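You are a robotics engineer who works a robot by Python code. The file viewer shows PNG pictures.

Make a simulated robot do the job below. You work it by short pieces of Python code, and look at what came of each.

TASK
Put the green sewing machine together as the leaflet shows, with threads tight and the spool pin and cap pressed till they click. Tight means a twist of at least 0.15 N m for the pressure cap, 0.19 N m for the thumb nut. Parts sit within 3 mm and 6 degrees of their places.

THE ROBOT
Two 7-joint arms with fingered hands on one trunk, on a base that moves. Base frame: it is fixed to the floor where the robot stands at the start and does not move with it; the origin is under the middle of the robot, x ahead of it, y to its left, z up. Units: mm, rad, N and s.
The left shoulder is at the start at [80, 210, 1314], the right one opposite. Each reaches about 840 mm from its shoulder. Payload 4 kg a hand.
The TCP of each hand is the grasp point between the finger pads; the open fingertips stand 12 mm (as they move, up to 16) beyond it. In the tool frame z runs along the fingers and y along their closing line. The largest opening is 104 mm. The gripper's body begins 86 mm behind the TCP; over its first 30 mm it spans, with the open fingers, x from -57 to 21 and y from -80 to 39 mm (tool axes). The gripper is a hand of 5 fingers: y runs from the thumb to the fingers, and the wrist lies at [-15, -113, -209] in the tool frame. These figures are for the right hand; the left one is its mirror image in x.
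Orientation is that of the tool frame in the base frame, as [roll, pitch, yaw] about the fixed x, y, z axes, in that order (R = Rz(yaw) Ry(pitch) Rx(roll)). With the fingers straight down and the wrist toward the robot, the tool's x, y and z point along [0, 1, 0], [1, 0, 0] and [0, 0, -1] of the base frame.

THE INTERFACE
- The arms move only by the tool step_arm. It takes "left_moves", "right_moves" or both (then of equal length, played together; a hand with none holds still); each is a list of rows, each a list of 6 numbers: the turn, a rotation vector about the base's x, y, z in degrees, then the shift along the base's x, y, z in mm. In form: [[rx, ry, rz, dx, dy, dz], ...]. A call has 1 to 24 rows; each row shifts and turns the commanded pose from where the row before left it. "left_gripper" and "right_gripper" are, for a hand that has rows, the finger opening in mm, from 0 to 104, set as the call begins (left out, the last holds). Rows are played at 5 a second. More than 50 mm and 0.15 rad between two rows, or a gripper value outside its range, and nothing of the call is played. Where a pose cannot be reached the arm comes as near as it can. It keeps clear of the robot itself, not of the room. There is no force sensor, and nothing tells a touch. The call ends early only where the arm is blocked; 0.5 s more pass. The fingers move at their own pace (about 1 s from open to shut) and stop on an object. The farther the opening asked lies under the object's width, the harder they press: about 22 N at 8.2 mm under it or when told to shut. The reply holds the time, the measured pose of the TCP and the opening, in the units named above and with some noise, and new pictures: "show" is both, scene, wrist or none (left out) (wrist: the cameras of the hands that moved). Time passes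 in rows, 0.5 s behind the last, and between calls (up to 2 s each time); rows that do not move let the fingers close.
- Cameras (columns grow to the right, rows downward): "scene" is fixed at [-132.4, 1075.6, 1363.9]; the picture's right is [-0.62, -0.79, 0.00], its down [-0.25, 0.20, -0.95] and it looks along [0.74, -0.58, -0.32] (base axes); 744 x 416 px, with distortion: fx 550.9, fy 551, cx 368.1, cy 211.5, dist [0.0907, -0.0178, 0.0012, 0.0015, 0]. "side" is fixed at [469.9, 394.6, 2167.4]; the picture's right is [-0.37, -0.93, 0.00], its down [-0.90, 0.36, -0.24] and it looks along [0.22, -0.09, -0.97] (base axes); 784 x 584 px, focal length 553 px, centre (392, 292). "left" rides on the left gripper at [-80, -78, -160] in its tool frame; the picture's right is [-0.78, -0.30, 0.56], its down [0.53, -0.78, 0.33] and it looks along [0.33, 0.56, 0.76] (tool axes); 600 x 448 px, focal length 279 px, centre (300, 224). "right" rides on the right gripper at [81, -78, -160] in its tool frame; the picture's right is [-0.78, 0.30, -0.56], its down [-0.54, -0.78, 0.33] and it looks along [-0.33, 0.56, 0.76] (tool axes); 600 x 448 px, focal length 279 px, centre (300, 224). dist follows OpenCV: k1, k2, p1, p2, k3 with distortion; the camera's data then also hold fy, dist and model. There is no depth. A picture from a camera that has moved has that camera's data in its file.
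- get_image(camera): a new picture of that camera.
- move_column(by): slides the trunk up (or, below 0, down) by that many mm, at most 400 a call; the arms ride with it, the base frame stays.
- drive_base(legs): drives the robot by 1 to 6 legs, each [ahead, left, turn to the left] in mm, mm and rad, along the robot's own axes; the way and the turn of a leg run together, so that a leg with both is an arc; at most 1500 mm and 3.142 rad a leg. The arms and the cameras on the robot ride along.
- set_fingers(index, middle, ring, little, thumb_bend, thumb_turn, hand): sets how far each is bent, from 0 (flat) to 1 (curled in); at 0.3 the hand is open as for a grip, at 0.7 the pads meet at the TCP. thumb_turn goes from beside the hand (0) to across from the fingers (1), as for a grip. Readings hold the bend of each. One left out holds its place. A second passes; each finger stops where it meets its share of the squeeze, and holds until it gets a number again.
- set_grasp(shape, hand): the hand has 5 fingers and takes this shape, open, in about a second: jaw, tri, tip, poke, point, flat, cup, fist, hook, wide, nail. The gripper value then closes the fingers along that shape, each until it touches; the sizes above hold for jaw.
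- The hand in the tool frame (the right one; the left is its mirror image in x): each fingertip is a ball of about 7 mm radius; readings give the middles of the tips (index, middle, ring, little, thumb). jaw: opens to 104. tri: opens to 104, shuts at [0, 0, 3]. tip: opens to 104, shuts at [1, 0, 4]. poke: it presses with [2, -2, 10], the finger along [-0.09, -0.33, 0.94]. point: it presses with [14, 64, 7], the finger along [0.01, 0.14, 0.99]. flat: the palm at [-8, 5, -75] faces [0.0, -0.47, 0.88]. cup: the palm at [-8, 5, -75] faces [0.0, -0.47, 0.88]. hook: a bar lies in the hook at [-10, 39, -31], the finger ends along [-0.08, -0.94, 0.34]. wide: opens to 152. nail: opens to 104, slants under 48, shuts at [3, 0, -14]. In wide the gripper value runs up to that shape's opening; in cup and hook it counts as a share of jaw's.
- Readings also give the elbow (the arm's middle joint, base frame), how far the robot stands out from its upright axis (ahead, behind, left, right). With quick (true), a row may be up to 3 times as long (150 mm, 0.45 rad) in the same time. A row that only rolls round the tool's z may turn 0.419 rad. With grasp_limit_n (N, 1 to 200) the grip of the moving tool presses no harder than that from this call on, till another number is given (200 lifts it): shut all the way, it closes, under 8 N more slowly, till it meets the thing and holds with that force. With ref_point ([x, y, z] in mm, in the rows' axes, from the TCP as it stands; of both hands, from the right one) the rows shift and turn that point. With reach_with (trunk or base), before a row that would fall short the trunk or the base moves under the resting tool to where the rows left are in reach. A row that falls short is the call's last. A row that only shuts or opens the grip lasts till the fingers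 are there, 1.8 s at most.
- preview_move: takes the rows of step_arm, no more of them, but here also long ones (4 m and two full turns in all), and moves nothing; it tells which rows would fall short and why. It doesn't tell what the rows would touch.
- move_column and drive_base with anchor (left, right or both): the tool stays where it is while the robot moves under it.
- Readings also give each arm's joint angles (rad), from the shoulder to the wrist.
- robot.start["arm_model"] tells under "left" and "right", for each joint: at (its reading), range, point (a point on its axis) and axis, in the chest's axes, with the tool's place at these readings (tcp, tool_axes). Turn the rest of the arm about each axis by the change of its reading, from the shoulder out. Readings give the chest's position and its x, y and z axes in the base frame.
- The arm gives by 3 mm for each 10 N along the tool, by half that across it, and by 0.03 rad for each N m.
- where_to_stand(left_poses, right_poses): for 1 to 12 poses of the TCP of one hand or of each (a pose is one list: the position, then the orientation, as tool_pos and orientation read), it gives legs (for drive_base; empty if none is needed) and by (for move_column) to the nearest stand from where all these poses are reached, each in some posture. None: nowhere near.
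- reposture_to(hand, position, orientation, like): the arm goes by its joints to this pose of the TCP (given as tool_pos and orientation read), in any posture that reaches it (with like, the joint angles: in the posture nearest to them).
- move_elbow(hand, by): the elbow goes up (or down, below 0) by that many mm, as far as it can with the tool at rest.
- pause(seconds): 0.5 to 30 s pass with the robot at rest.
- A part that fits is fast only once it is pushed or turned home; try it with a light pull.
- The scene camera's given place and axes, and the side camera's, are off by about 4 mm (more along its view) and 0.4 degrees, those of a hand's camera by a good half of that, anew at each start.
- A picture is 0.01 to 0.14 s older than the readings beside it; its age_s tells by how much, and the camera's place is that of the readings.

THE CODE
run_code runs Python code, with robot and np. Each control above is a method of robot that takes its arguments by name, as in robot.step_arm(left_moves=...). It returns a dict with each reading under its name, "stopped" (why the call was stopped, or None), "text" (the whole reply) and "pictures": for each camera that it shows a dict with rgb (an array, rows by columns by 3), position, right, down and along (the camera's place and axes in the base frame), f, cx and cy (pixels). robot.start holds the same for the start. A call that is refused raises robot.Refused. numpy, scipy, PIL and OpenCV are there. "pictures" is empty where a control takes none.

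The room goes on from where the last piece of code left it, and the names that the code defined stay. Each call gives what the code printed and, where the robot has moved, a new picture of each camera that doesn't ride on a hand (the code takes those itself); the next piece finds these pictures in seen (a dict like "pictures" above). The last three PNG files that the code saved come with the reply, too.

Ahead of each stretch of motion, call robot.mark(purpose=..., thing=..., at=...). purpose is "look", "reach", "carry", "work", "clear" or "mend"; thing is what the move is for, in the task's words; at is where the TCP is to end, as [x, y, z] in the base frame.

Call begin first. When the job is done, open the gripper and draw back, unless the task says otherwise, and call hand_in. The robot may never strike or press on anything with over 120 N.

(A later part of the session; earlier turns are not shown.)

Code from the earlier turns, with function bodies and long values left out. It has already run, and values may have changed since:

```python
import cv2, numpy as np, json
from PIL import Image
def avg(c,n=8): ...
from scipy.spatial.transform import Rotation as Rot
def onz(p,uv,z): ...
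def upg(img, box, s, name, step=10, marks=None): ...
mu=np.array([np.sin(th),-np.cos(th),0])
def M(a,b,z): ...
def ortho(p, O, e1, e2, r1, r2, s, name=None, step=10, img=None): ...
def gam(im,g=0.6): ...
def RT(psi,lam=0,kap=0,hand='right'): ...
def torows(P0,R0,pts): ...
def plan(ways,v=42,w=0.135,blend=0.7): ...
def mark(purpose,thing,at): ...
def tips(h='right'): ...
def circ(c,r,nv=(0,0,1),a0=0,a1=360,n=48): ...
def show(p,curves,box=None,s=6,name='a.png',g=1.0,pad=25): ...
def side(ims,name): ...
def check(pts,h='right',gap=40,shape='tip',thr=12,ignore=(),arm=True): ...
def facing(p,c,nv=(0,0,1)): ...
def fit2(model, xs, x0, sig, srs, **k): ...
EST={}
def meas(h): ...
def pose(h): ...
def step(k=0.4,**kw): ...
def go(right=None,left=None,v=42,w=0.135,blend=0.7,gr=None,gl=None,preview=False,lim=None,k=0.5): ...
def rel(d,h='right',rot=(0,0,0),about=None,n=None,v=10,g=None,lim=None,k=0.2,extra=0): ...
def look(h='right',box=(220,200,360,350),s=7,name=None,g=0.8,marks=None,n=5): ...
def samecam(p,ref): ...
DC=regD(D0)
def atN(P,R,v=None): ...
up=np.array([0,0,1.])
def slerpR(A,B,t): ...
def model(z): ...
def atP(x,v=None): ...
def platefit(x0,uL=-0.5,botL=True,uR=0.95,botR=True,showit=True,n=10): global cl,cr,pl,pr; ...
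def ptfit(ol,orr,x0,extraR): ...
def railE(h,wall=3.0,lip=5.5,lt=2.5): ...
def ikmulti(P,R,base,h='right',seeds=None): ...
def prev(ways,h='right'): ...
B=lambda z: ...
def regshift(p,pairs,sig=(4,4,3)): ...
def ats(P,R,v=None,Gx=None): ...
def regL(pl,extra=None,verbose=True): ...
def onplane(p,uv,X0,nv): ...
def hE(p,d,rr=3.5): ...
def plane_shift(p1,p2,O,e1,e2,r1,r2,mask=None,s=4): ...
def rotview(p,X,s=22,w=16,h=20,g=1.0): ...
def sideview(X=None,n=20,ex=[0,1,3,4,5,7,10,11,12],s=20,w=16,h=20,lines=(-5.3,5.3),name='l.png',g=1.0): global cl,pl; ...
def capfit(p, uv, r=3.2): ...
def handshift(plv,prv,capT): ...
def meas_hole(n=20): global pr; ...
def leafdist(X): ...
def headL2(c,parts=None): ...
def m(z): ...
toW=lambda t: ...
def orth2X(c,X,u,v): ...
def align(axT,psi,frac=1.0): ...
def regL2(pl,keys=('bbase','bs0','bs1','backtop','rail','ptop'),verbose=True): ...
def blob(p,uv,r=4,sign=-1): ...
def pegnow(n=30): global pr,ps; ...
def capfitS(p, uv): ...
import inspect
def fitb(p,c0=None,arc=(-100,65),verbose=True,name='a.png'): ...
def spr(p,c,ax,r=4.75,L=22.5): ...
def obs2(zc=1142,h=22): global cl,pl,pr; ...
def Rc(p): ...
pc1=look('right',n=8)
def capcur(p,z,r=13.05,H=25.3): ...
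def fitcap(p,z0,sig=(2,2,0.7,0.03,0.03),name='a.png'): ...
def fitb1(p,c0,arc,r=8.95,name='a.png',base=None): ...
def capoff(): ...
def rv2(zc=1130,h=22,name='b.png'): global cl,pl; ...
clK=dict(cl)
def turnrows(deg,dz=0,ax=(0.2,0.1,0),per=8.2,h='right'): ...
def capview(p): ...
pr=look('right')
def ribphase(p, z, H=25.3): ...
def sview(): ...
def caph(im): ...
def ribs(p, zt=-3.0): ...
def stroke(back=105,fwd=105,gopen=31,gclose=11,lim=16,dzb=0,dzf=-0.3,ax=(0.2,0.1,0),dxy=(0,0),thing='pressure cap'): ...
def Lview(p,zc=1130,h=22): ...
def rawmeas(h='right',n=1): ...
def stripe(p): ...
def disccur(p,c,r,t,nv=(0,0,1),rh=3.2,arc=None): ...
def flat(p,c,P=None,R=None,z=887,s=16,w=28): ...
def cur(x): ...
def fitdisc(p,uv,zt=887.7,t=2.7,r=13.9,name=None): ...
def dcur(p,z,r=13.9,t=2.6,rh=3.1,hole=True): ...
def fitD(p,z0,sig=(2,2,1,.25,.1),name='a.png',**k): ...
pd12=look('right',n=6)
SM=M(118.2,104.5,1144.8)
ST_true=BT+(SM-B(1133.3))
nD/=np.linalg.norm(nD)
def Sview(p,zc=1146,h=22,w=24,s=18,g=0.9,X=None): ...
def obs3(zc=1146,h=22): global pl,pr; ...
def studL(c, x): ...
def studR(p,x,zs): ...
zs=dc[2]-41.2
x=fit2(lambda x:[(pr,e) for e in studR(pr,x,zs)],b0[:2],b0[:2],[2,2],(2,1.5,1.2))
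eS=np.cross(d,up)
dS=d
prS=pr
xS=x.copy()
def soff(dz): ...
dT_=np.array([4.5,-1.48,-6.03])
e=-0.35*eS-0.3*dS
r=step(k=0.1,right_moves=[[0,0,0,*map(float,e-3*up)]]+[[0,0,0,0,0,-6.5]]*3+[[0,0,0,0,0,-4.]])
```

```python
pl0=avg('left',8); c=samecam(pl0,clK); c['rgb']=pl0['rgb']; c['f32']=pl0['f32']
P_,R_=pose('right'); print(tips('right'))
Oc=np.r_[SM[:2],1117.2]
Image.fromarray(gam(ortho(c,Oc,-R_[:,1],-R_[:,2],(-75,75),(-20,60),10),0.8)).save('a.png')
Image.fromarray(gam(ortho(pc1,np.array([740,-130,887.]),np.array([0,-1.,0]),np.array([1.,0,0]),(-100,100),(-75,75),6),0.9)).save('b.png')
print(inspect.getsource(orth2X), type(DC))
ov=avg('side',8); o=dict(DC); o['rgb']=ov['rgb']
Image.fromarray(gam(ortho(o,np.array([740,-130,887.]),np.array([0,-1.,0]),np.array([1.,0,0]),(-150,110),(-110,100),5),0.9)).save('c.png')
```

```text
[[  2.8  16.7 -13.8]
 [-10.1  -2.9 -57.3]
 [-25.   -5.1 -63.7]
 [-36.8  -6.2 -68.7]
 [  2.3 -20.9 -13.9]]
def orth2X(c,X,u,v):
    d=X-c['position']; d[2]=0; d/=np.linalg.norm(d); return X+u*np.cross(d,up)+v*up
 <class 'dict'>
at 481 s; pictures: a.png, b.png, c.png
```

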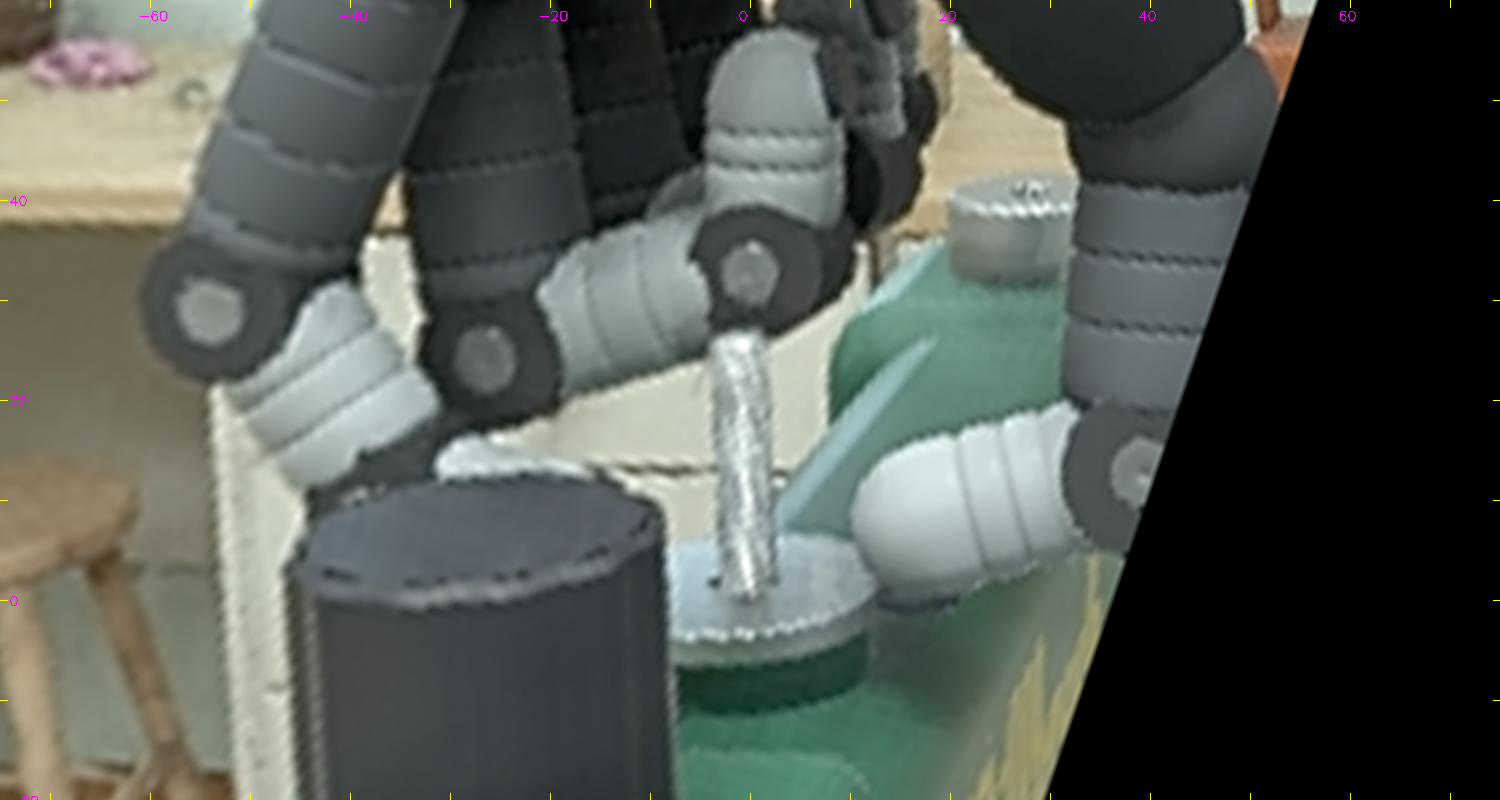

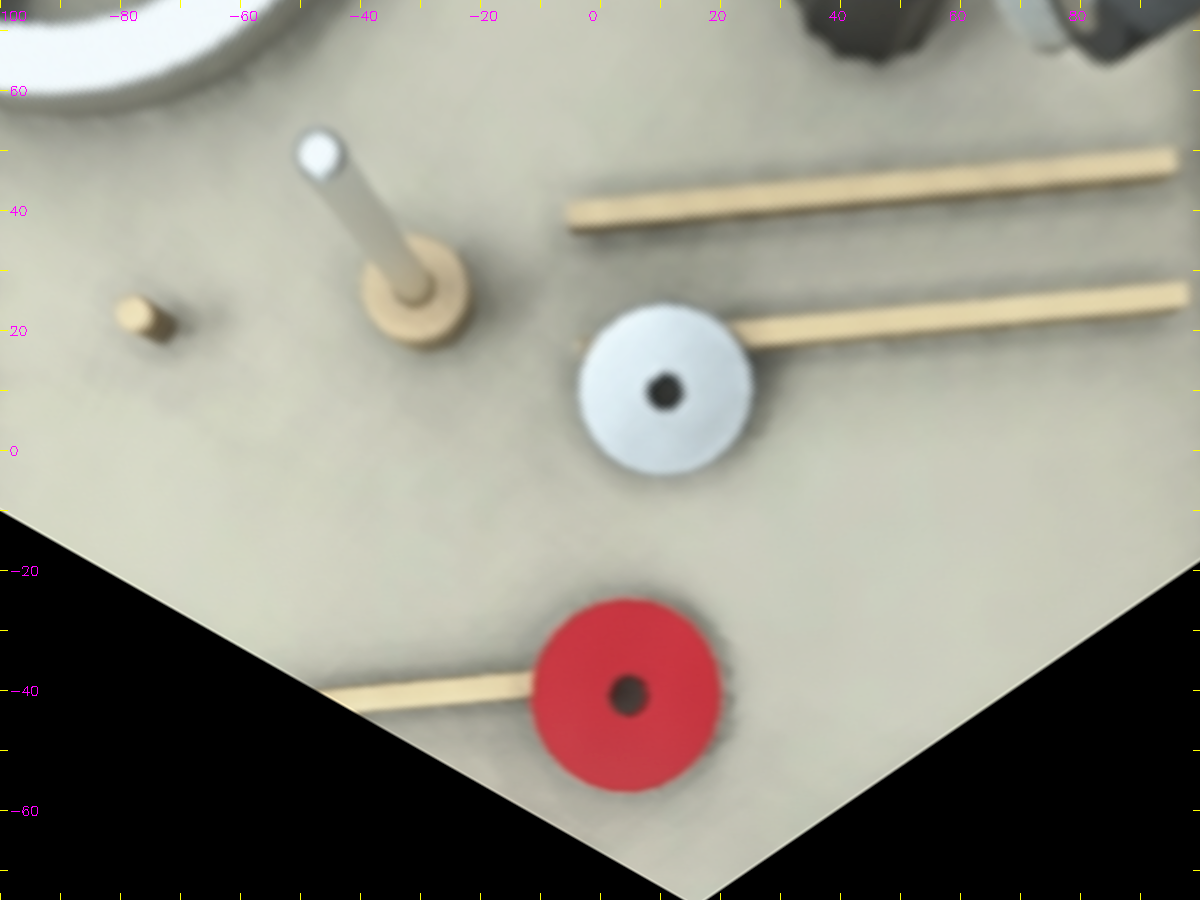

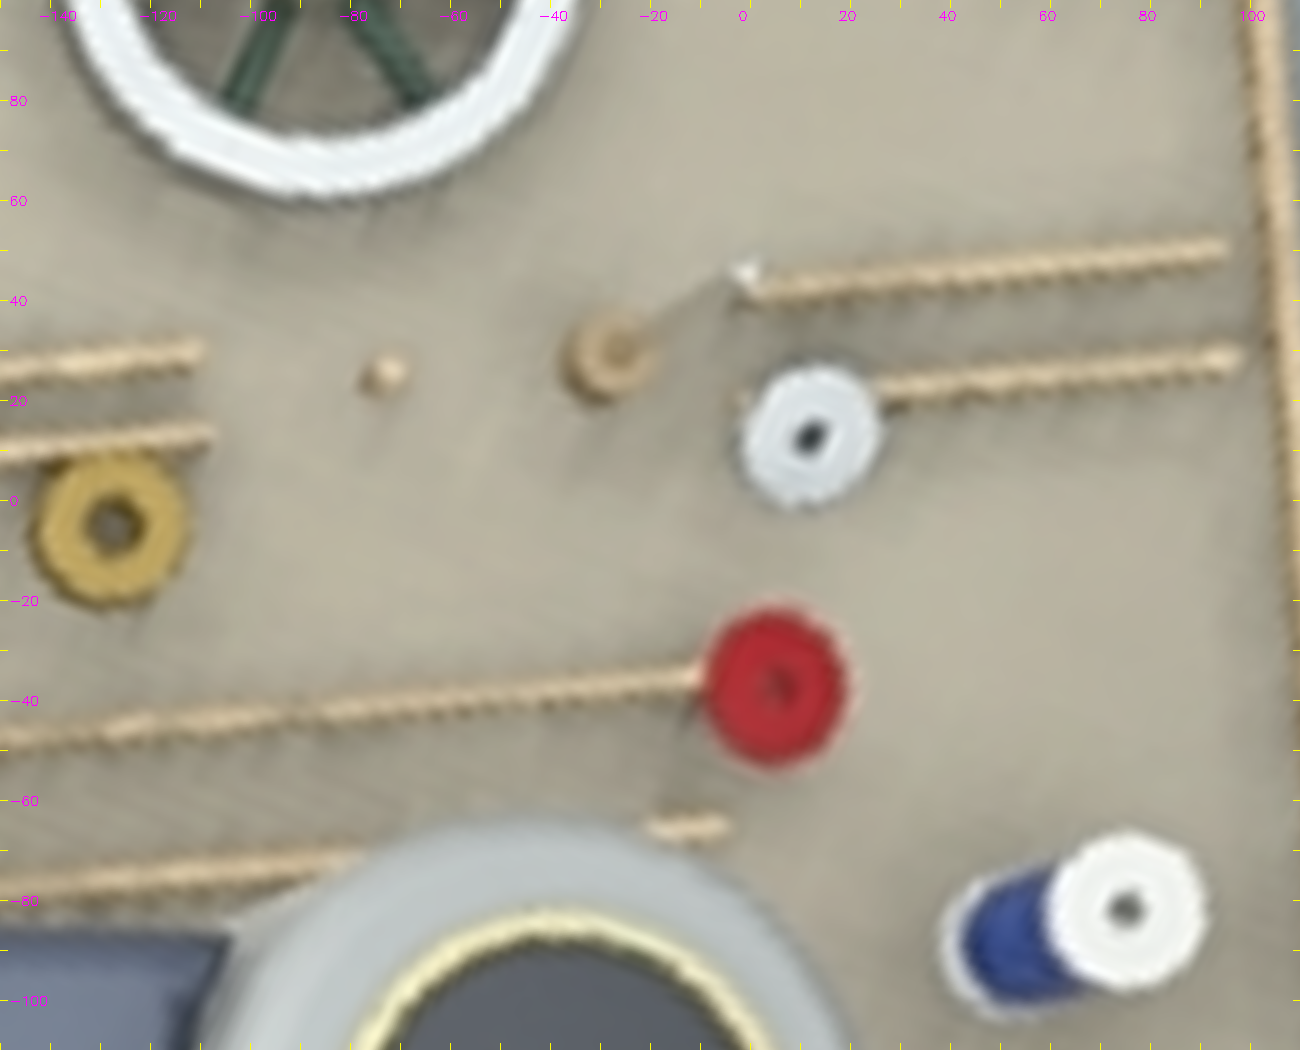

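```python
def alignN(axT,psi,n):
    R0=RT(psi); a=R0@(axT/np.linalg.norm(axT)); n=np.array(n,float)/np.linalg.norm(n); w_=np.cross(a,n); s=np.linalg.norm(w_)
    return Rot.from_rotvec(w_/s*np.arcsin(s)).as_matrix()@R0
D1=np.array([749.5,-140.7,887.0]); GN=np.array([4.0,-0.3,-4.8])
R1d=alignN(nD,-55,up-0.14*RT(-55)[:,1]-0.02*RT(-55)[:,0])
P0,R0=pose('right')
ways=[(P0+0.01*up,R0,0.012),(P0+48*up,R0,22),(M(220,50,1190),RT(0)),(M(400,60,1120),RT(-22)),(np.array([735,-110,1010.]),slerpR(RT(-45),R1d,0.6)),atN(D1+28*up,R1d,25)]
pts=go(right=ways,preview=True); check(pts['right']+[atN(D1,R1d)],'right',gap=36,shape='nail',thr=14)
```

```text
23 every row is in reach
right 
clear 24 ikerr 0.0 {'index/arm': (np.float64(8.3), 0), 'thumb/arm': (np.float64(7.2), 0), 'thumb/stud': (np.float64(12.0), 1), 'others/stud': (np.float64(-0.8), 0), 'index/table': (np.float64(9.9), 23), 'index/disc1': (np.float64(3.5), 23), 'thumb/table': (np.float64(3.2), 23), 'thumb/felt': (np.float64(9.4), 23), 'thumb/disc1': (np.float64(3.9), 23), 'others/disc1': (np.float64(4.4), 23)} [ 1.    1.1  -1.91  1.29  0.29 -1.06  1.87]
at 481 s; pictures: scene, side
```

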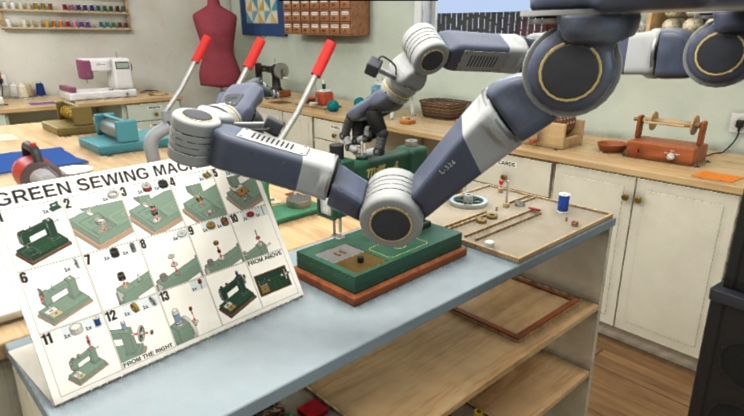

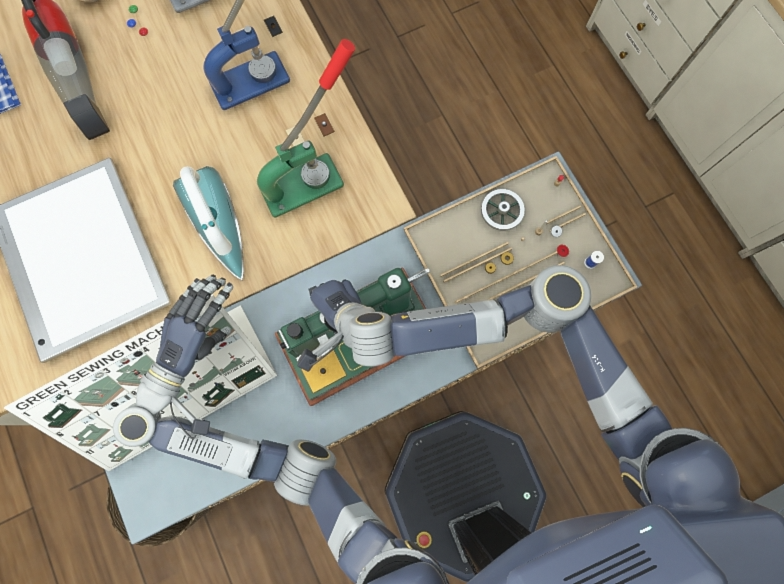

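```python
mark('clear','tension disc',P0+45*up)
ways=ways[1:]
pts=plan({'right':ways}); rows=torows(P0,R0,pts['right']); print(np.round(rows[:3],1))
r=step(k=0,right_moves=[[0,0,0,0,0,1.5],[0,0,0,0,0,14.],[0,0,0,0,0,22.]],right_gripper=34,grasp_limit_n=200)
pl=avg('left',6); Image.fromarray(Sview(pl,1122,22)).save('b.png')
mark('reach','tension disc',ways[-1][0])
go(right=[(P0+56*up+10*mu,R0,25)]+ways[1:])
pe1=look('right',box=(200,200,380,360),s=6,name='a.png',n=8); print(tips('right')[[0,4]])
```

```text
[[ 0.  -0.  -0.   0.   0.   7.5]
 [ 0.   0.   0.   0.   0.  19.4]
 [-0.5 -0.  -0.7 -2.9 -7.2 18.9]]
right n 21 at [ 748.3 -143.8  911.5] err [ 0.9 -0.3  1.7] [0.1  0.26 0.13] gap 34.5 q [ 1.03  1.15 -1.87  1.37  0.33 -1.11  1.83] elb [ 381. -202. 1195.]
[[  2.2  23.9 -14.2]
 [  1.7 -25.8 -15.4]]
at 487 s; pictures: scene, side, b.png, a.png
```

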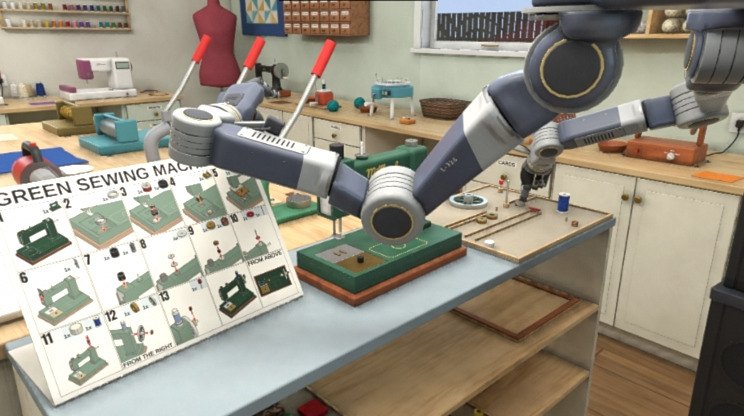

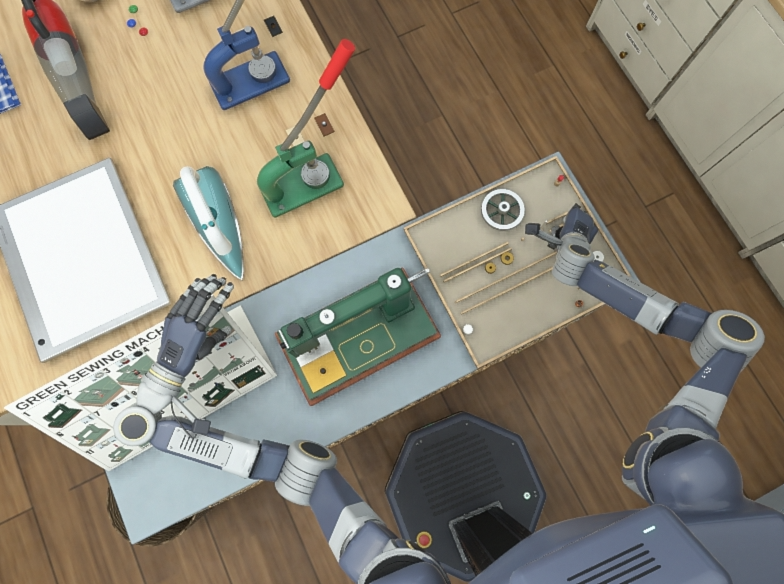

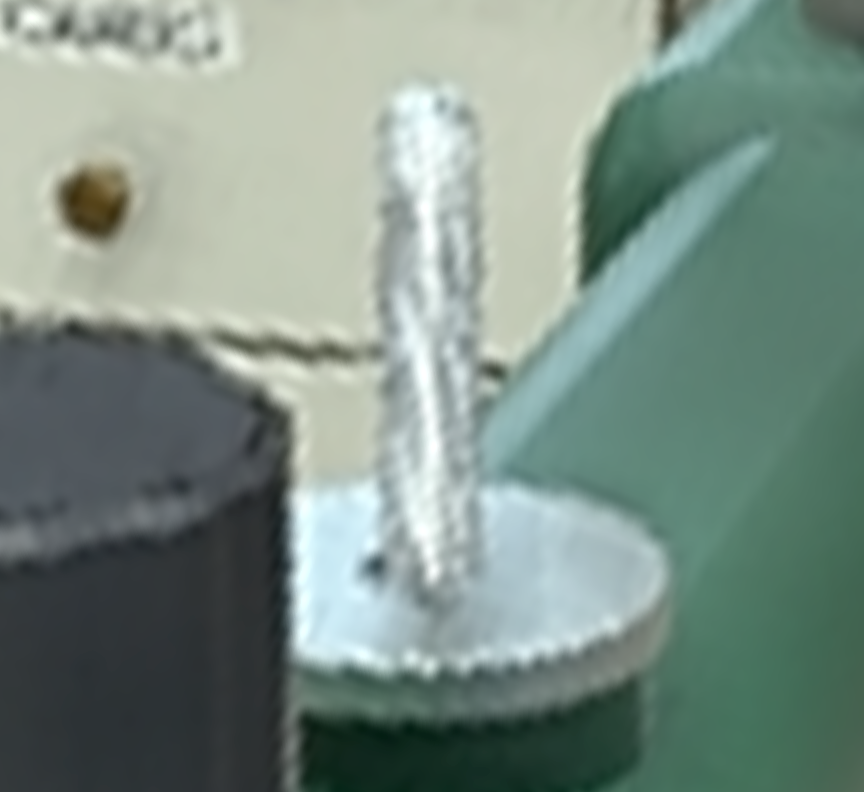

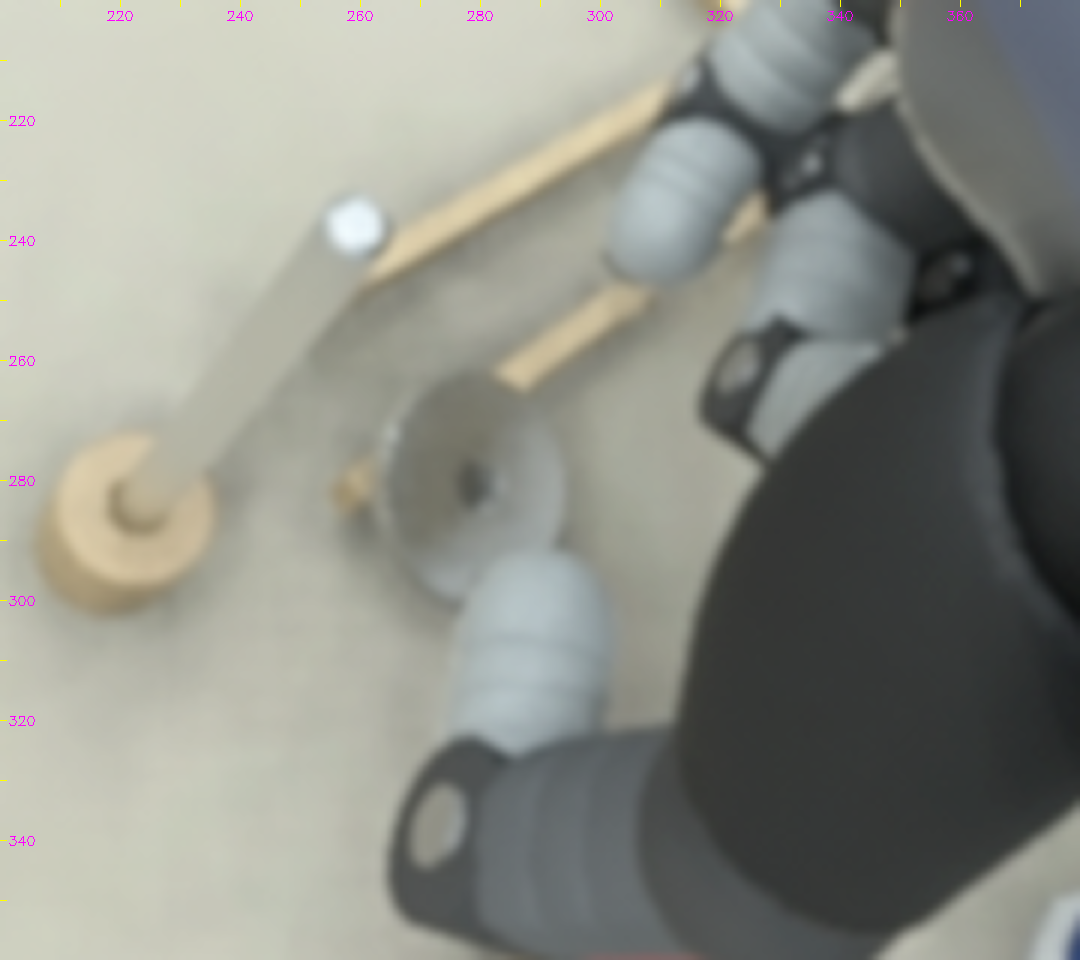

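```python
def tiltdisc(p,c,n,r=13.9,t=2.7,arcs=None):
    n=np.array(n,float); n/=np.linalg.norm(n); f=facing(p,c,n)
    a=arcs or [(95,265),(-85,85)]
    return [circ(c,r,n,f+x[0],f+x[1],16) if abs(x[0]+x[1])>180 else circ(c-t*n,r,n,f+x[0],f+x[1],16) for x in a]
def m1_(x):
    c=np.array([x[0],x[1],890.3]); n=(x[2],x[3],1)
    return [(pe1,e) for e in tiltdisc(pe1,c,n,arcs=[(135,265),(-85,50)])]+[(pc1,e) for e in tiltdisc(pc1,c+np.r_[x[4:6],0],n)]
c0=onz(pe1,(279.5,280.3),890.3); print(c0)
x0=[*c0[:2],-0.19,-0.01,749.5-c0[0],-140.7-c0[1]]
x=fit2(m1_,x0,x0,[2,2,.05,.05,2,2],(2,1.5,1.2)); print(x.round(2),fit2.info)
cD1=np.array([x[0],x[1],890.3]); nD1=np.array([x[2],x[3],1]); nD1/=np.linalg.norm(nD1)
for uv in [(285.5,263.5),(303,250.8),(258.5,281)]: print(onz(pe1,uv,889).round(1))
show(pe1,tiltdisc(pe1,cD1,nD1)+[circ(cD1,3.5,nD1,n=16)],s=14,name='a.png',pad=14)
```

```text
[ 752.605 -143.776  890.3  ]
[ 752.65 -143.73   -0.28   -0.05   -3.42    2.9 ] (58, 0.21)
[ 761.7 -157.6  889. ]
[ 764.  -179.9  889. ]
[ 760.  -129.3  889. ]
at 487 s; pictures: a.png
```

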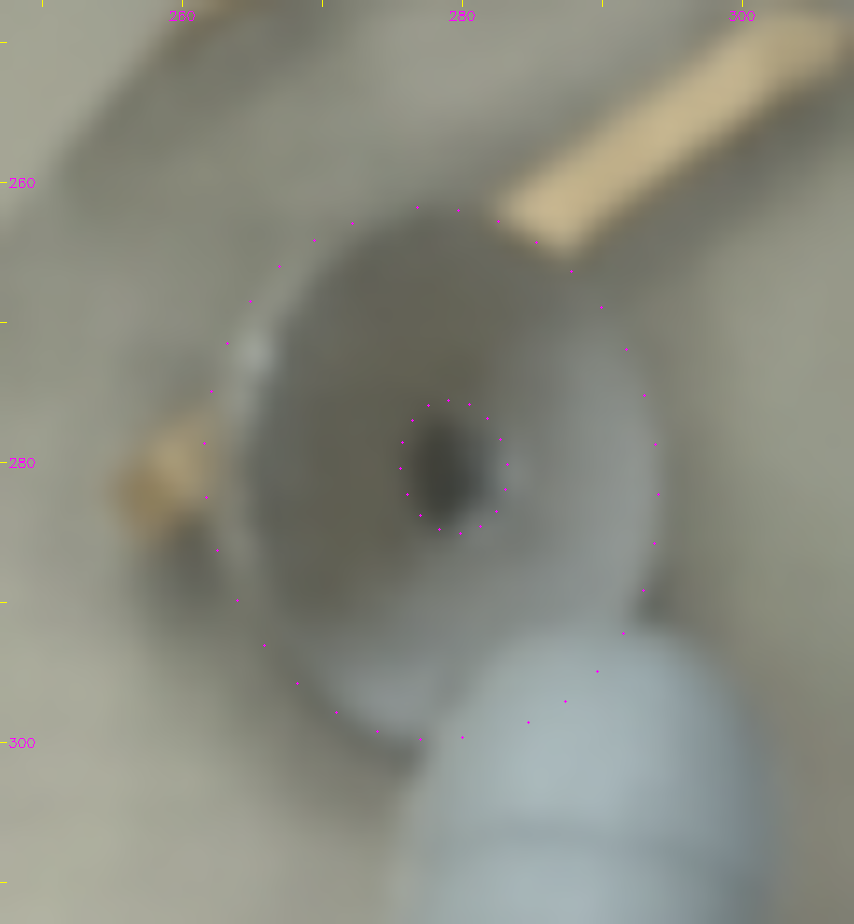

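```python
D1=np.array([753.1,-143.65,887.6]); t=atN(D1+3*up,R1d)
mark('reach','tension disc',t[0])
go(right=[(t[0]+10*up,R1d,10),(t[0],R1d,8)])
pe2=look('right',box=(240,210,370,340),s=7,name='a.png',n=6,marks=np.vstack([circ(cD1,13.9,nD1)[0],circ(cD1,3.5,nD1)[0]])); print(tips('right')[[0,4]])
```

```text
right n 5 at [ 751.4 -147.   885.5] err [ 0.4 -0.6  0.1] [0.2  0.2  0.05] gap 34.5 q [ 1.    1.11 -1.89  1.29  0.3  -1.05  1.85] elb [ 383. -199. 1188.]
[[  2.2  23.9 -14.2]
 [  1.7 -25.8 -15.4]]
at 489 s; pictures: scene, side, a.png
```

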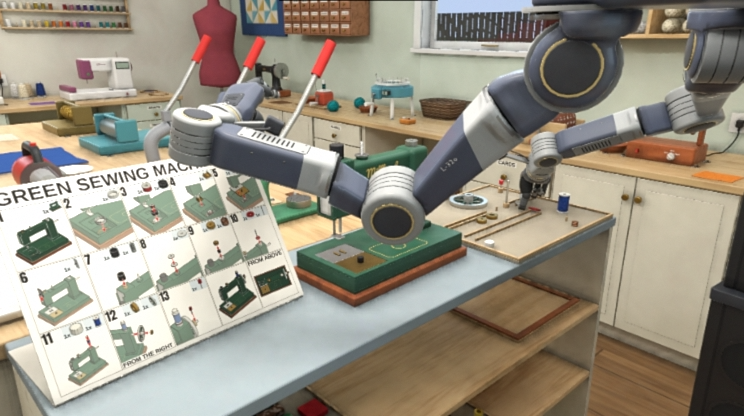

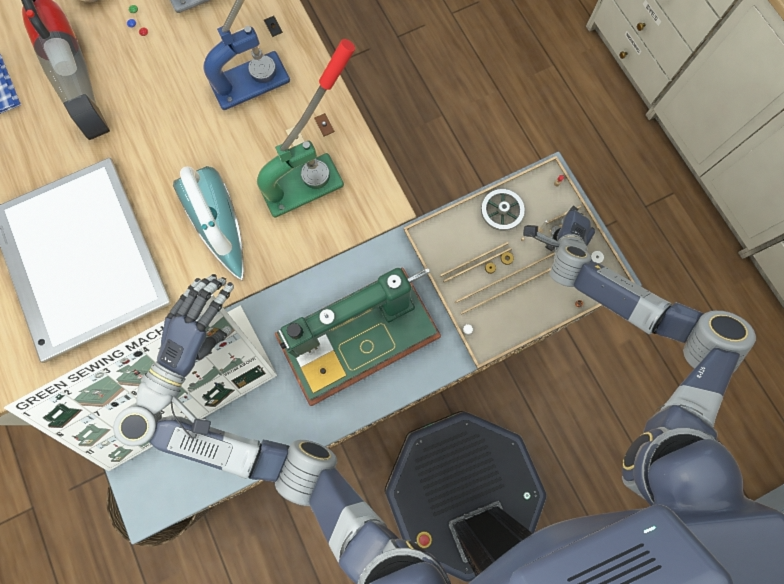

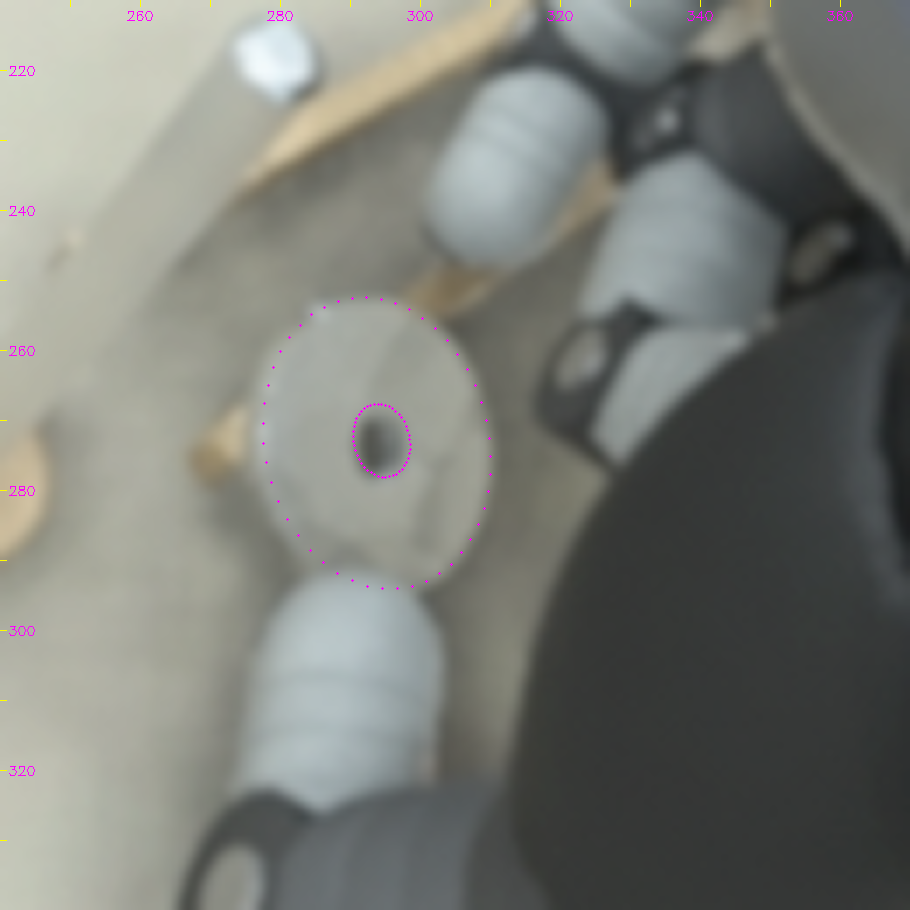

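```python
P_,R_=pe2['tool']; cT=R_.T@(onz(pe2,(294.3,272.9),890.3)-nD1*2.7-P_); print(cT)
rel(-6*up+R_@np.array([0.2,-0.3,0]),n=2,k=0); print(tips('right')[[0,4]])
```

```text
[ 3.989 -1.052 -1.883]
est [ 751.2 -146.3  879.4] dev [ 0.  -1.1  4.8] [-0.08 -0.11  0.13] gap 35.4
[[  2.2  25.1 -13.7]
 [  2.1 -24.7 -15.9]]
at 489 s; pictures: scene, side
```

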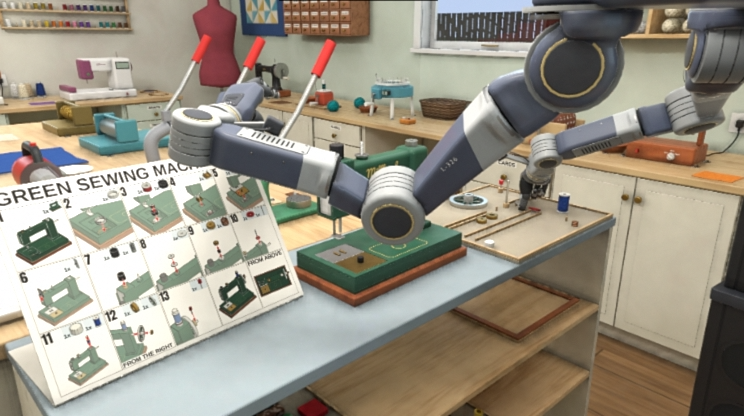

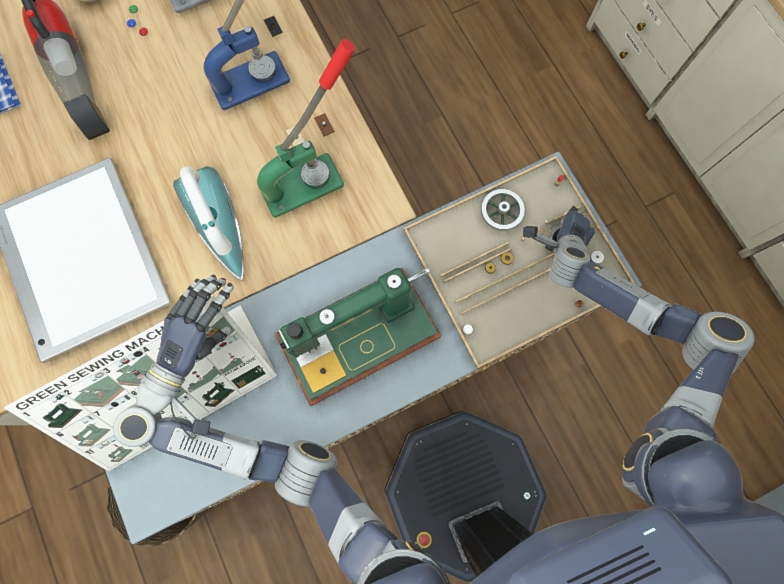

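```python
r=step(k=0,right_moves=[[0,0,0,0,0,1.0]]+[[0.]*6]*4,right_gripper=8,grasp_limit_n=5); print(r['right_finger_gap'],step.dev.round(1),tips('right')[[0,4]])
pe3=look('right',box=(240,210,370,340),s=7,name='a.png',n=6)
sc=avg('scene',6); upg(sc['rgb'],(490,170,570,225),12,'b.png',step=0);
```

```text
24.6 [ 0.2 -1.   3.3] [[  4.1  18.8 -14.9]
 [  1.8 -18.4 -16.2]]
at 491 s; pictures: scene, side, a.png, b.png
```

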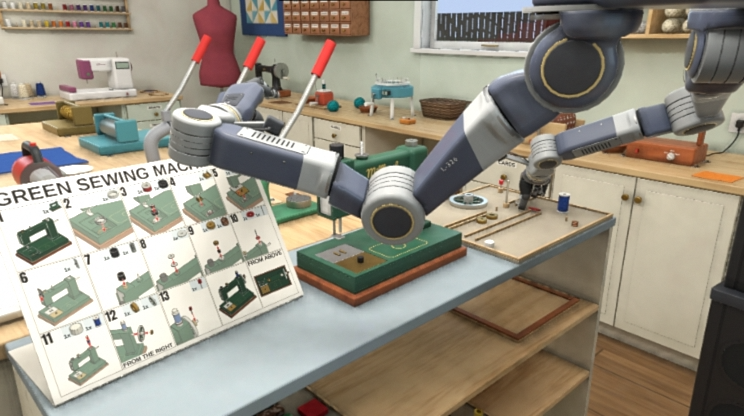

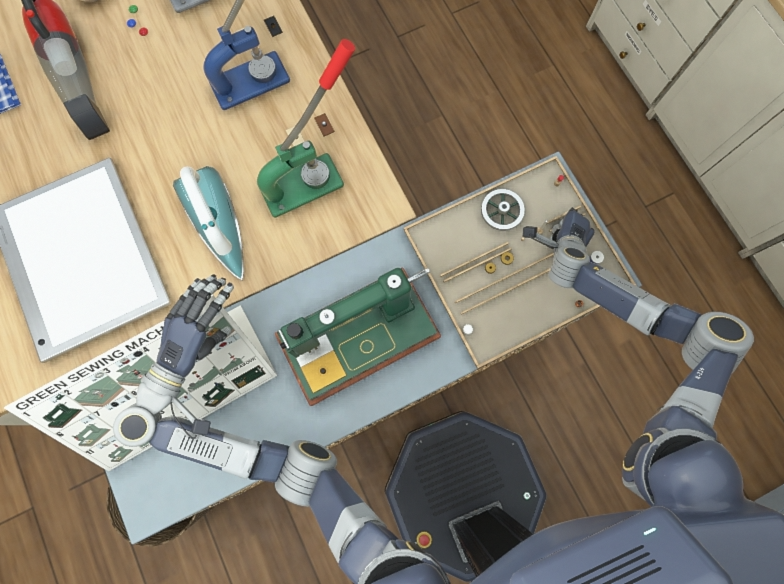

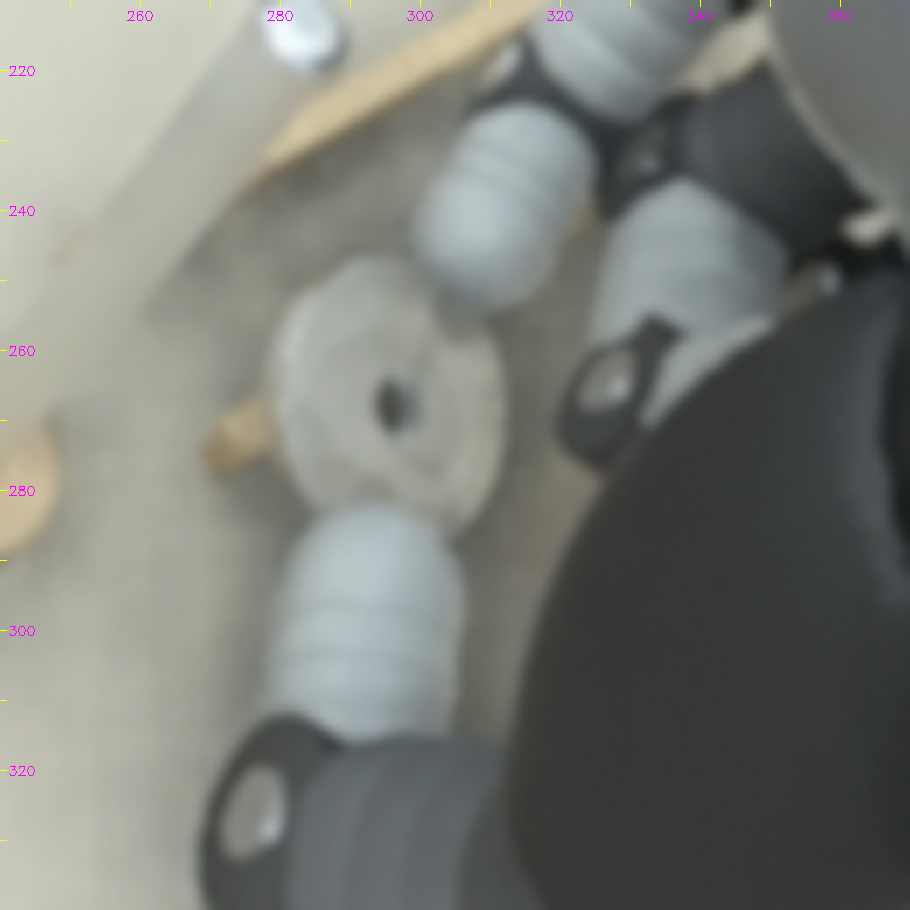

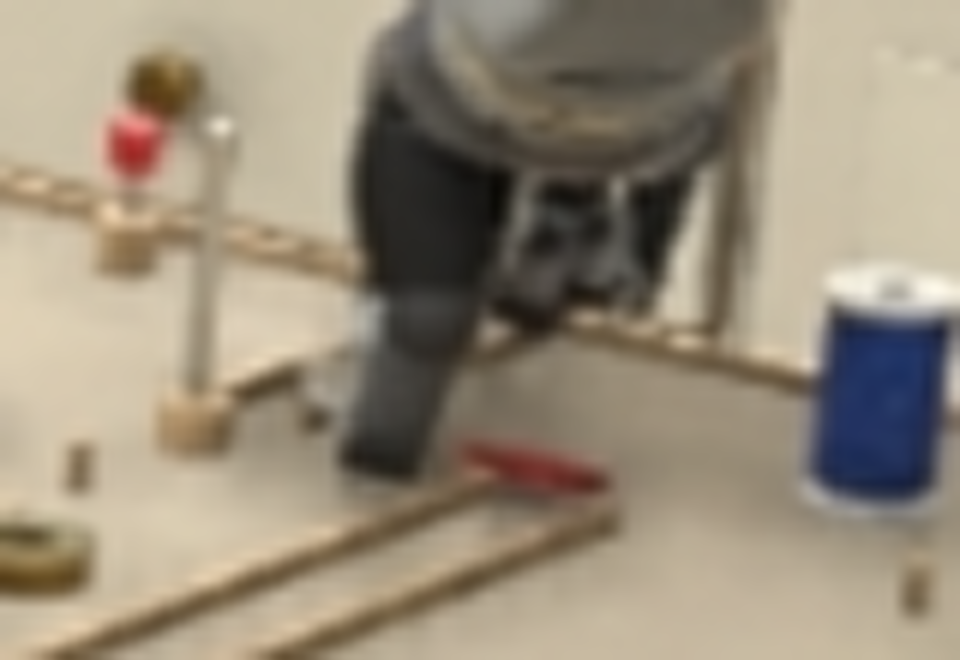

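```python
mark('carry','tension disc',pose('right')[0]+16*up)
r=step(k=0.0,right_moves=[[0,0,0,0,0,4.],[0,0,0,0,0,5.],[0,0,0,0,0,7.]]); print(r['right_finger_gap'],step.dev.round(1),tips('right')[[0,4]])
pe4=look('right',n=6)
side([upg(gam(p['rgb'],0.8),(268,240,322,300),10,None) for p in (pd12,pe3,pe4)],'a.png')
```

```text
21.0 [-0.7 -0.3 -0.3] [[  3.4  16.8 -13.9]
 [  3.2 -20.1 -14.2]]
at 492 s; pictures: scene, side, a.png
```

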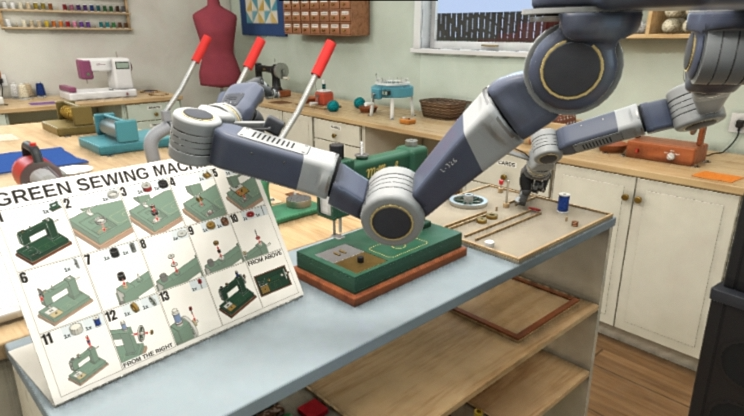

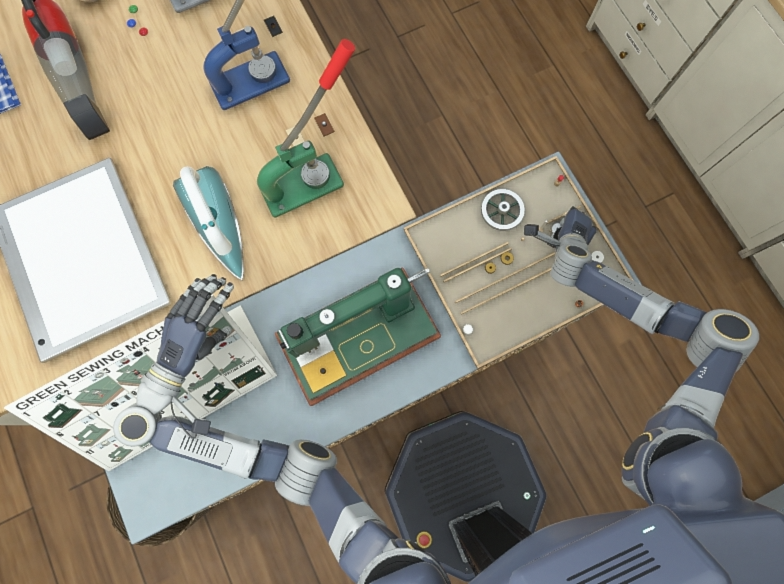

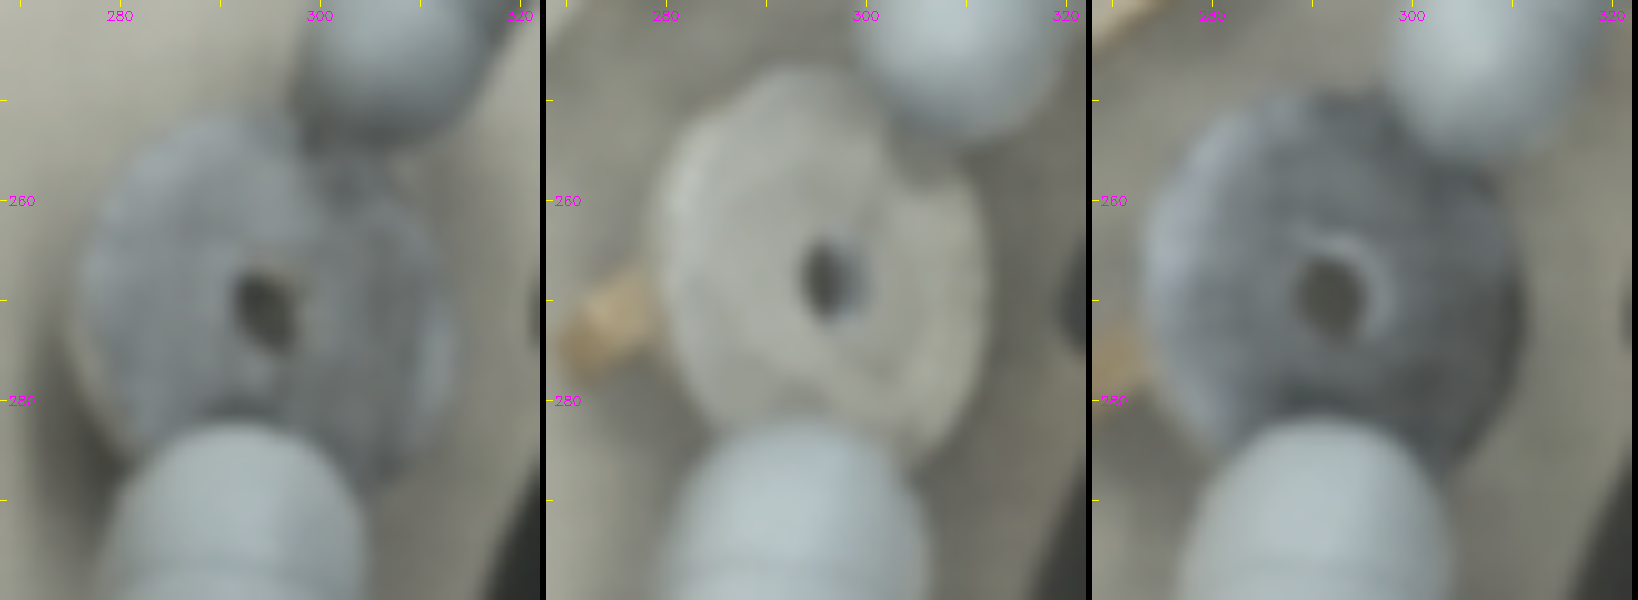

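```python
EST['right']=(meas('right')[0]*0.5+EST['right'][0]*0.5,EST['right'][1]); P0,R0=pose('right')
cT=R0.T@(onplane(pe4,(292.6,269.5),pe4['tool'][0]+pe4['tool'][1]@np.array([5,0,-6.]),pe4['tool'][1][:,2])-pe4['tool'][0]); print(cT)
GD=np.array([cT[0]-2.2,cT[1]-0.9,-5.0])
# pose in which the first disc stood centred, 11 mm over the stud
Pc,Rc_=prS['tool']; tgtD=Pc+Rc_@np.array([4.5-2.2,-1.48-0.9,-5.0])-0.55*eS-1.2*dS; print(tgtD,ST_true)
nD=np.array([0.16,0,-1.]); nD/=np.linalg.norm(nD); Rst=align(nD,10)
ways=[(P0+np.array([-8,-3,60.]),R0,18),(np.array([722,-110,1030.]),align(nD,-44),30),(M(400,55,1120),align(nD,-22),36),(M(240,70,1178),align(nD,0),36),(M(150,95,1178),align(nD,8),30),ats(tgtD,Rst,15,GD)]
pts=go(right=ways,preview=True,blend=1.0); check(pts['right'],'right',gap=22,shape='nail',thr=18)
```

```text
[ 6.444 -0.252 -6.   ]
[ 702.931  438.564 1158.508] [ 704.263  437.564 1144.8  ]
27 every row is in reach
right 
clear 27 ikerr 0.0 {'index/disc1': (np.float64(15.4), 0), 'thumb/disc1': (np.float64(9.4), 0), 'index/stud': (np.float64(16.9), 26), 'thumb/stud': (np.float64(17.8), 26)} [-0.16  1.61 -1.47  1.18  1.02 -1.31  1.27]
at 492 s; pictures: scene, side
```

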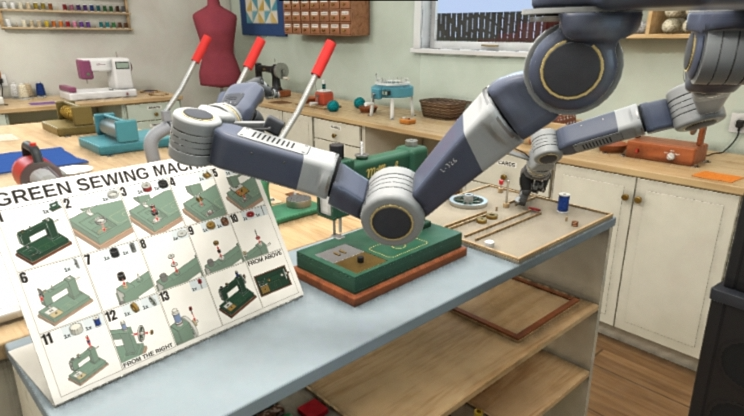

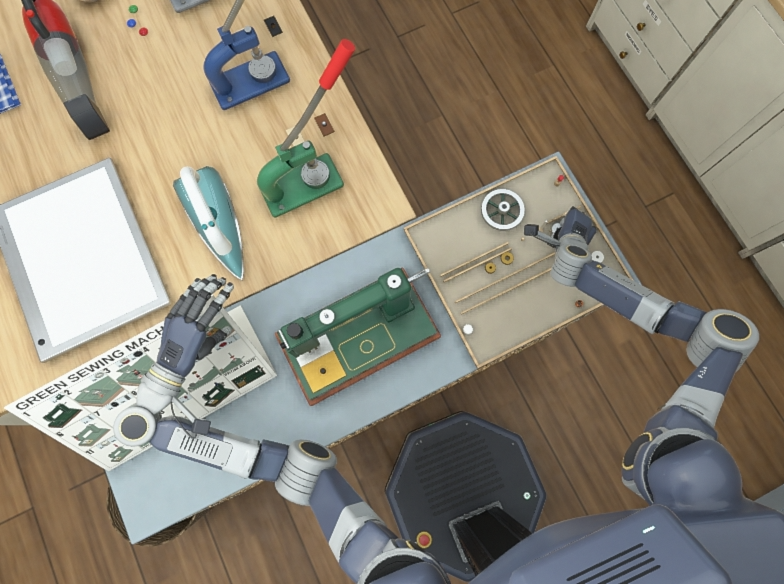

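```python
ways=[(w_[0],w_[1],v_) for w_,v_ in zip(ways,(21,36,42,42,34,17))]
print(len(plan({'right':ways},blend=1.0)['right']))
mark('carry','tension disc',ways[-1][0])
go(right=ways,blend=1.0)
obs3(); print(tips('right')[[0,4]])
```

```text
24
right n 24 at [ 705.6  434.7 1151.4] err [ 0.9 -0.7 -1.5] [ 0.05  0.15 -0.37] gap 20.9 q [-0.16  1.61 -1.46  1.2   1.01 -1.32  1.28] elb [ 554.   68. 1322.]
[[  3.4  16.8 -13.9]
 [  3.2 -20.1 -14.2]]
at 498 s; pictures: scene, side, a.png, b.png
```

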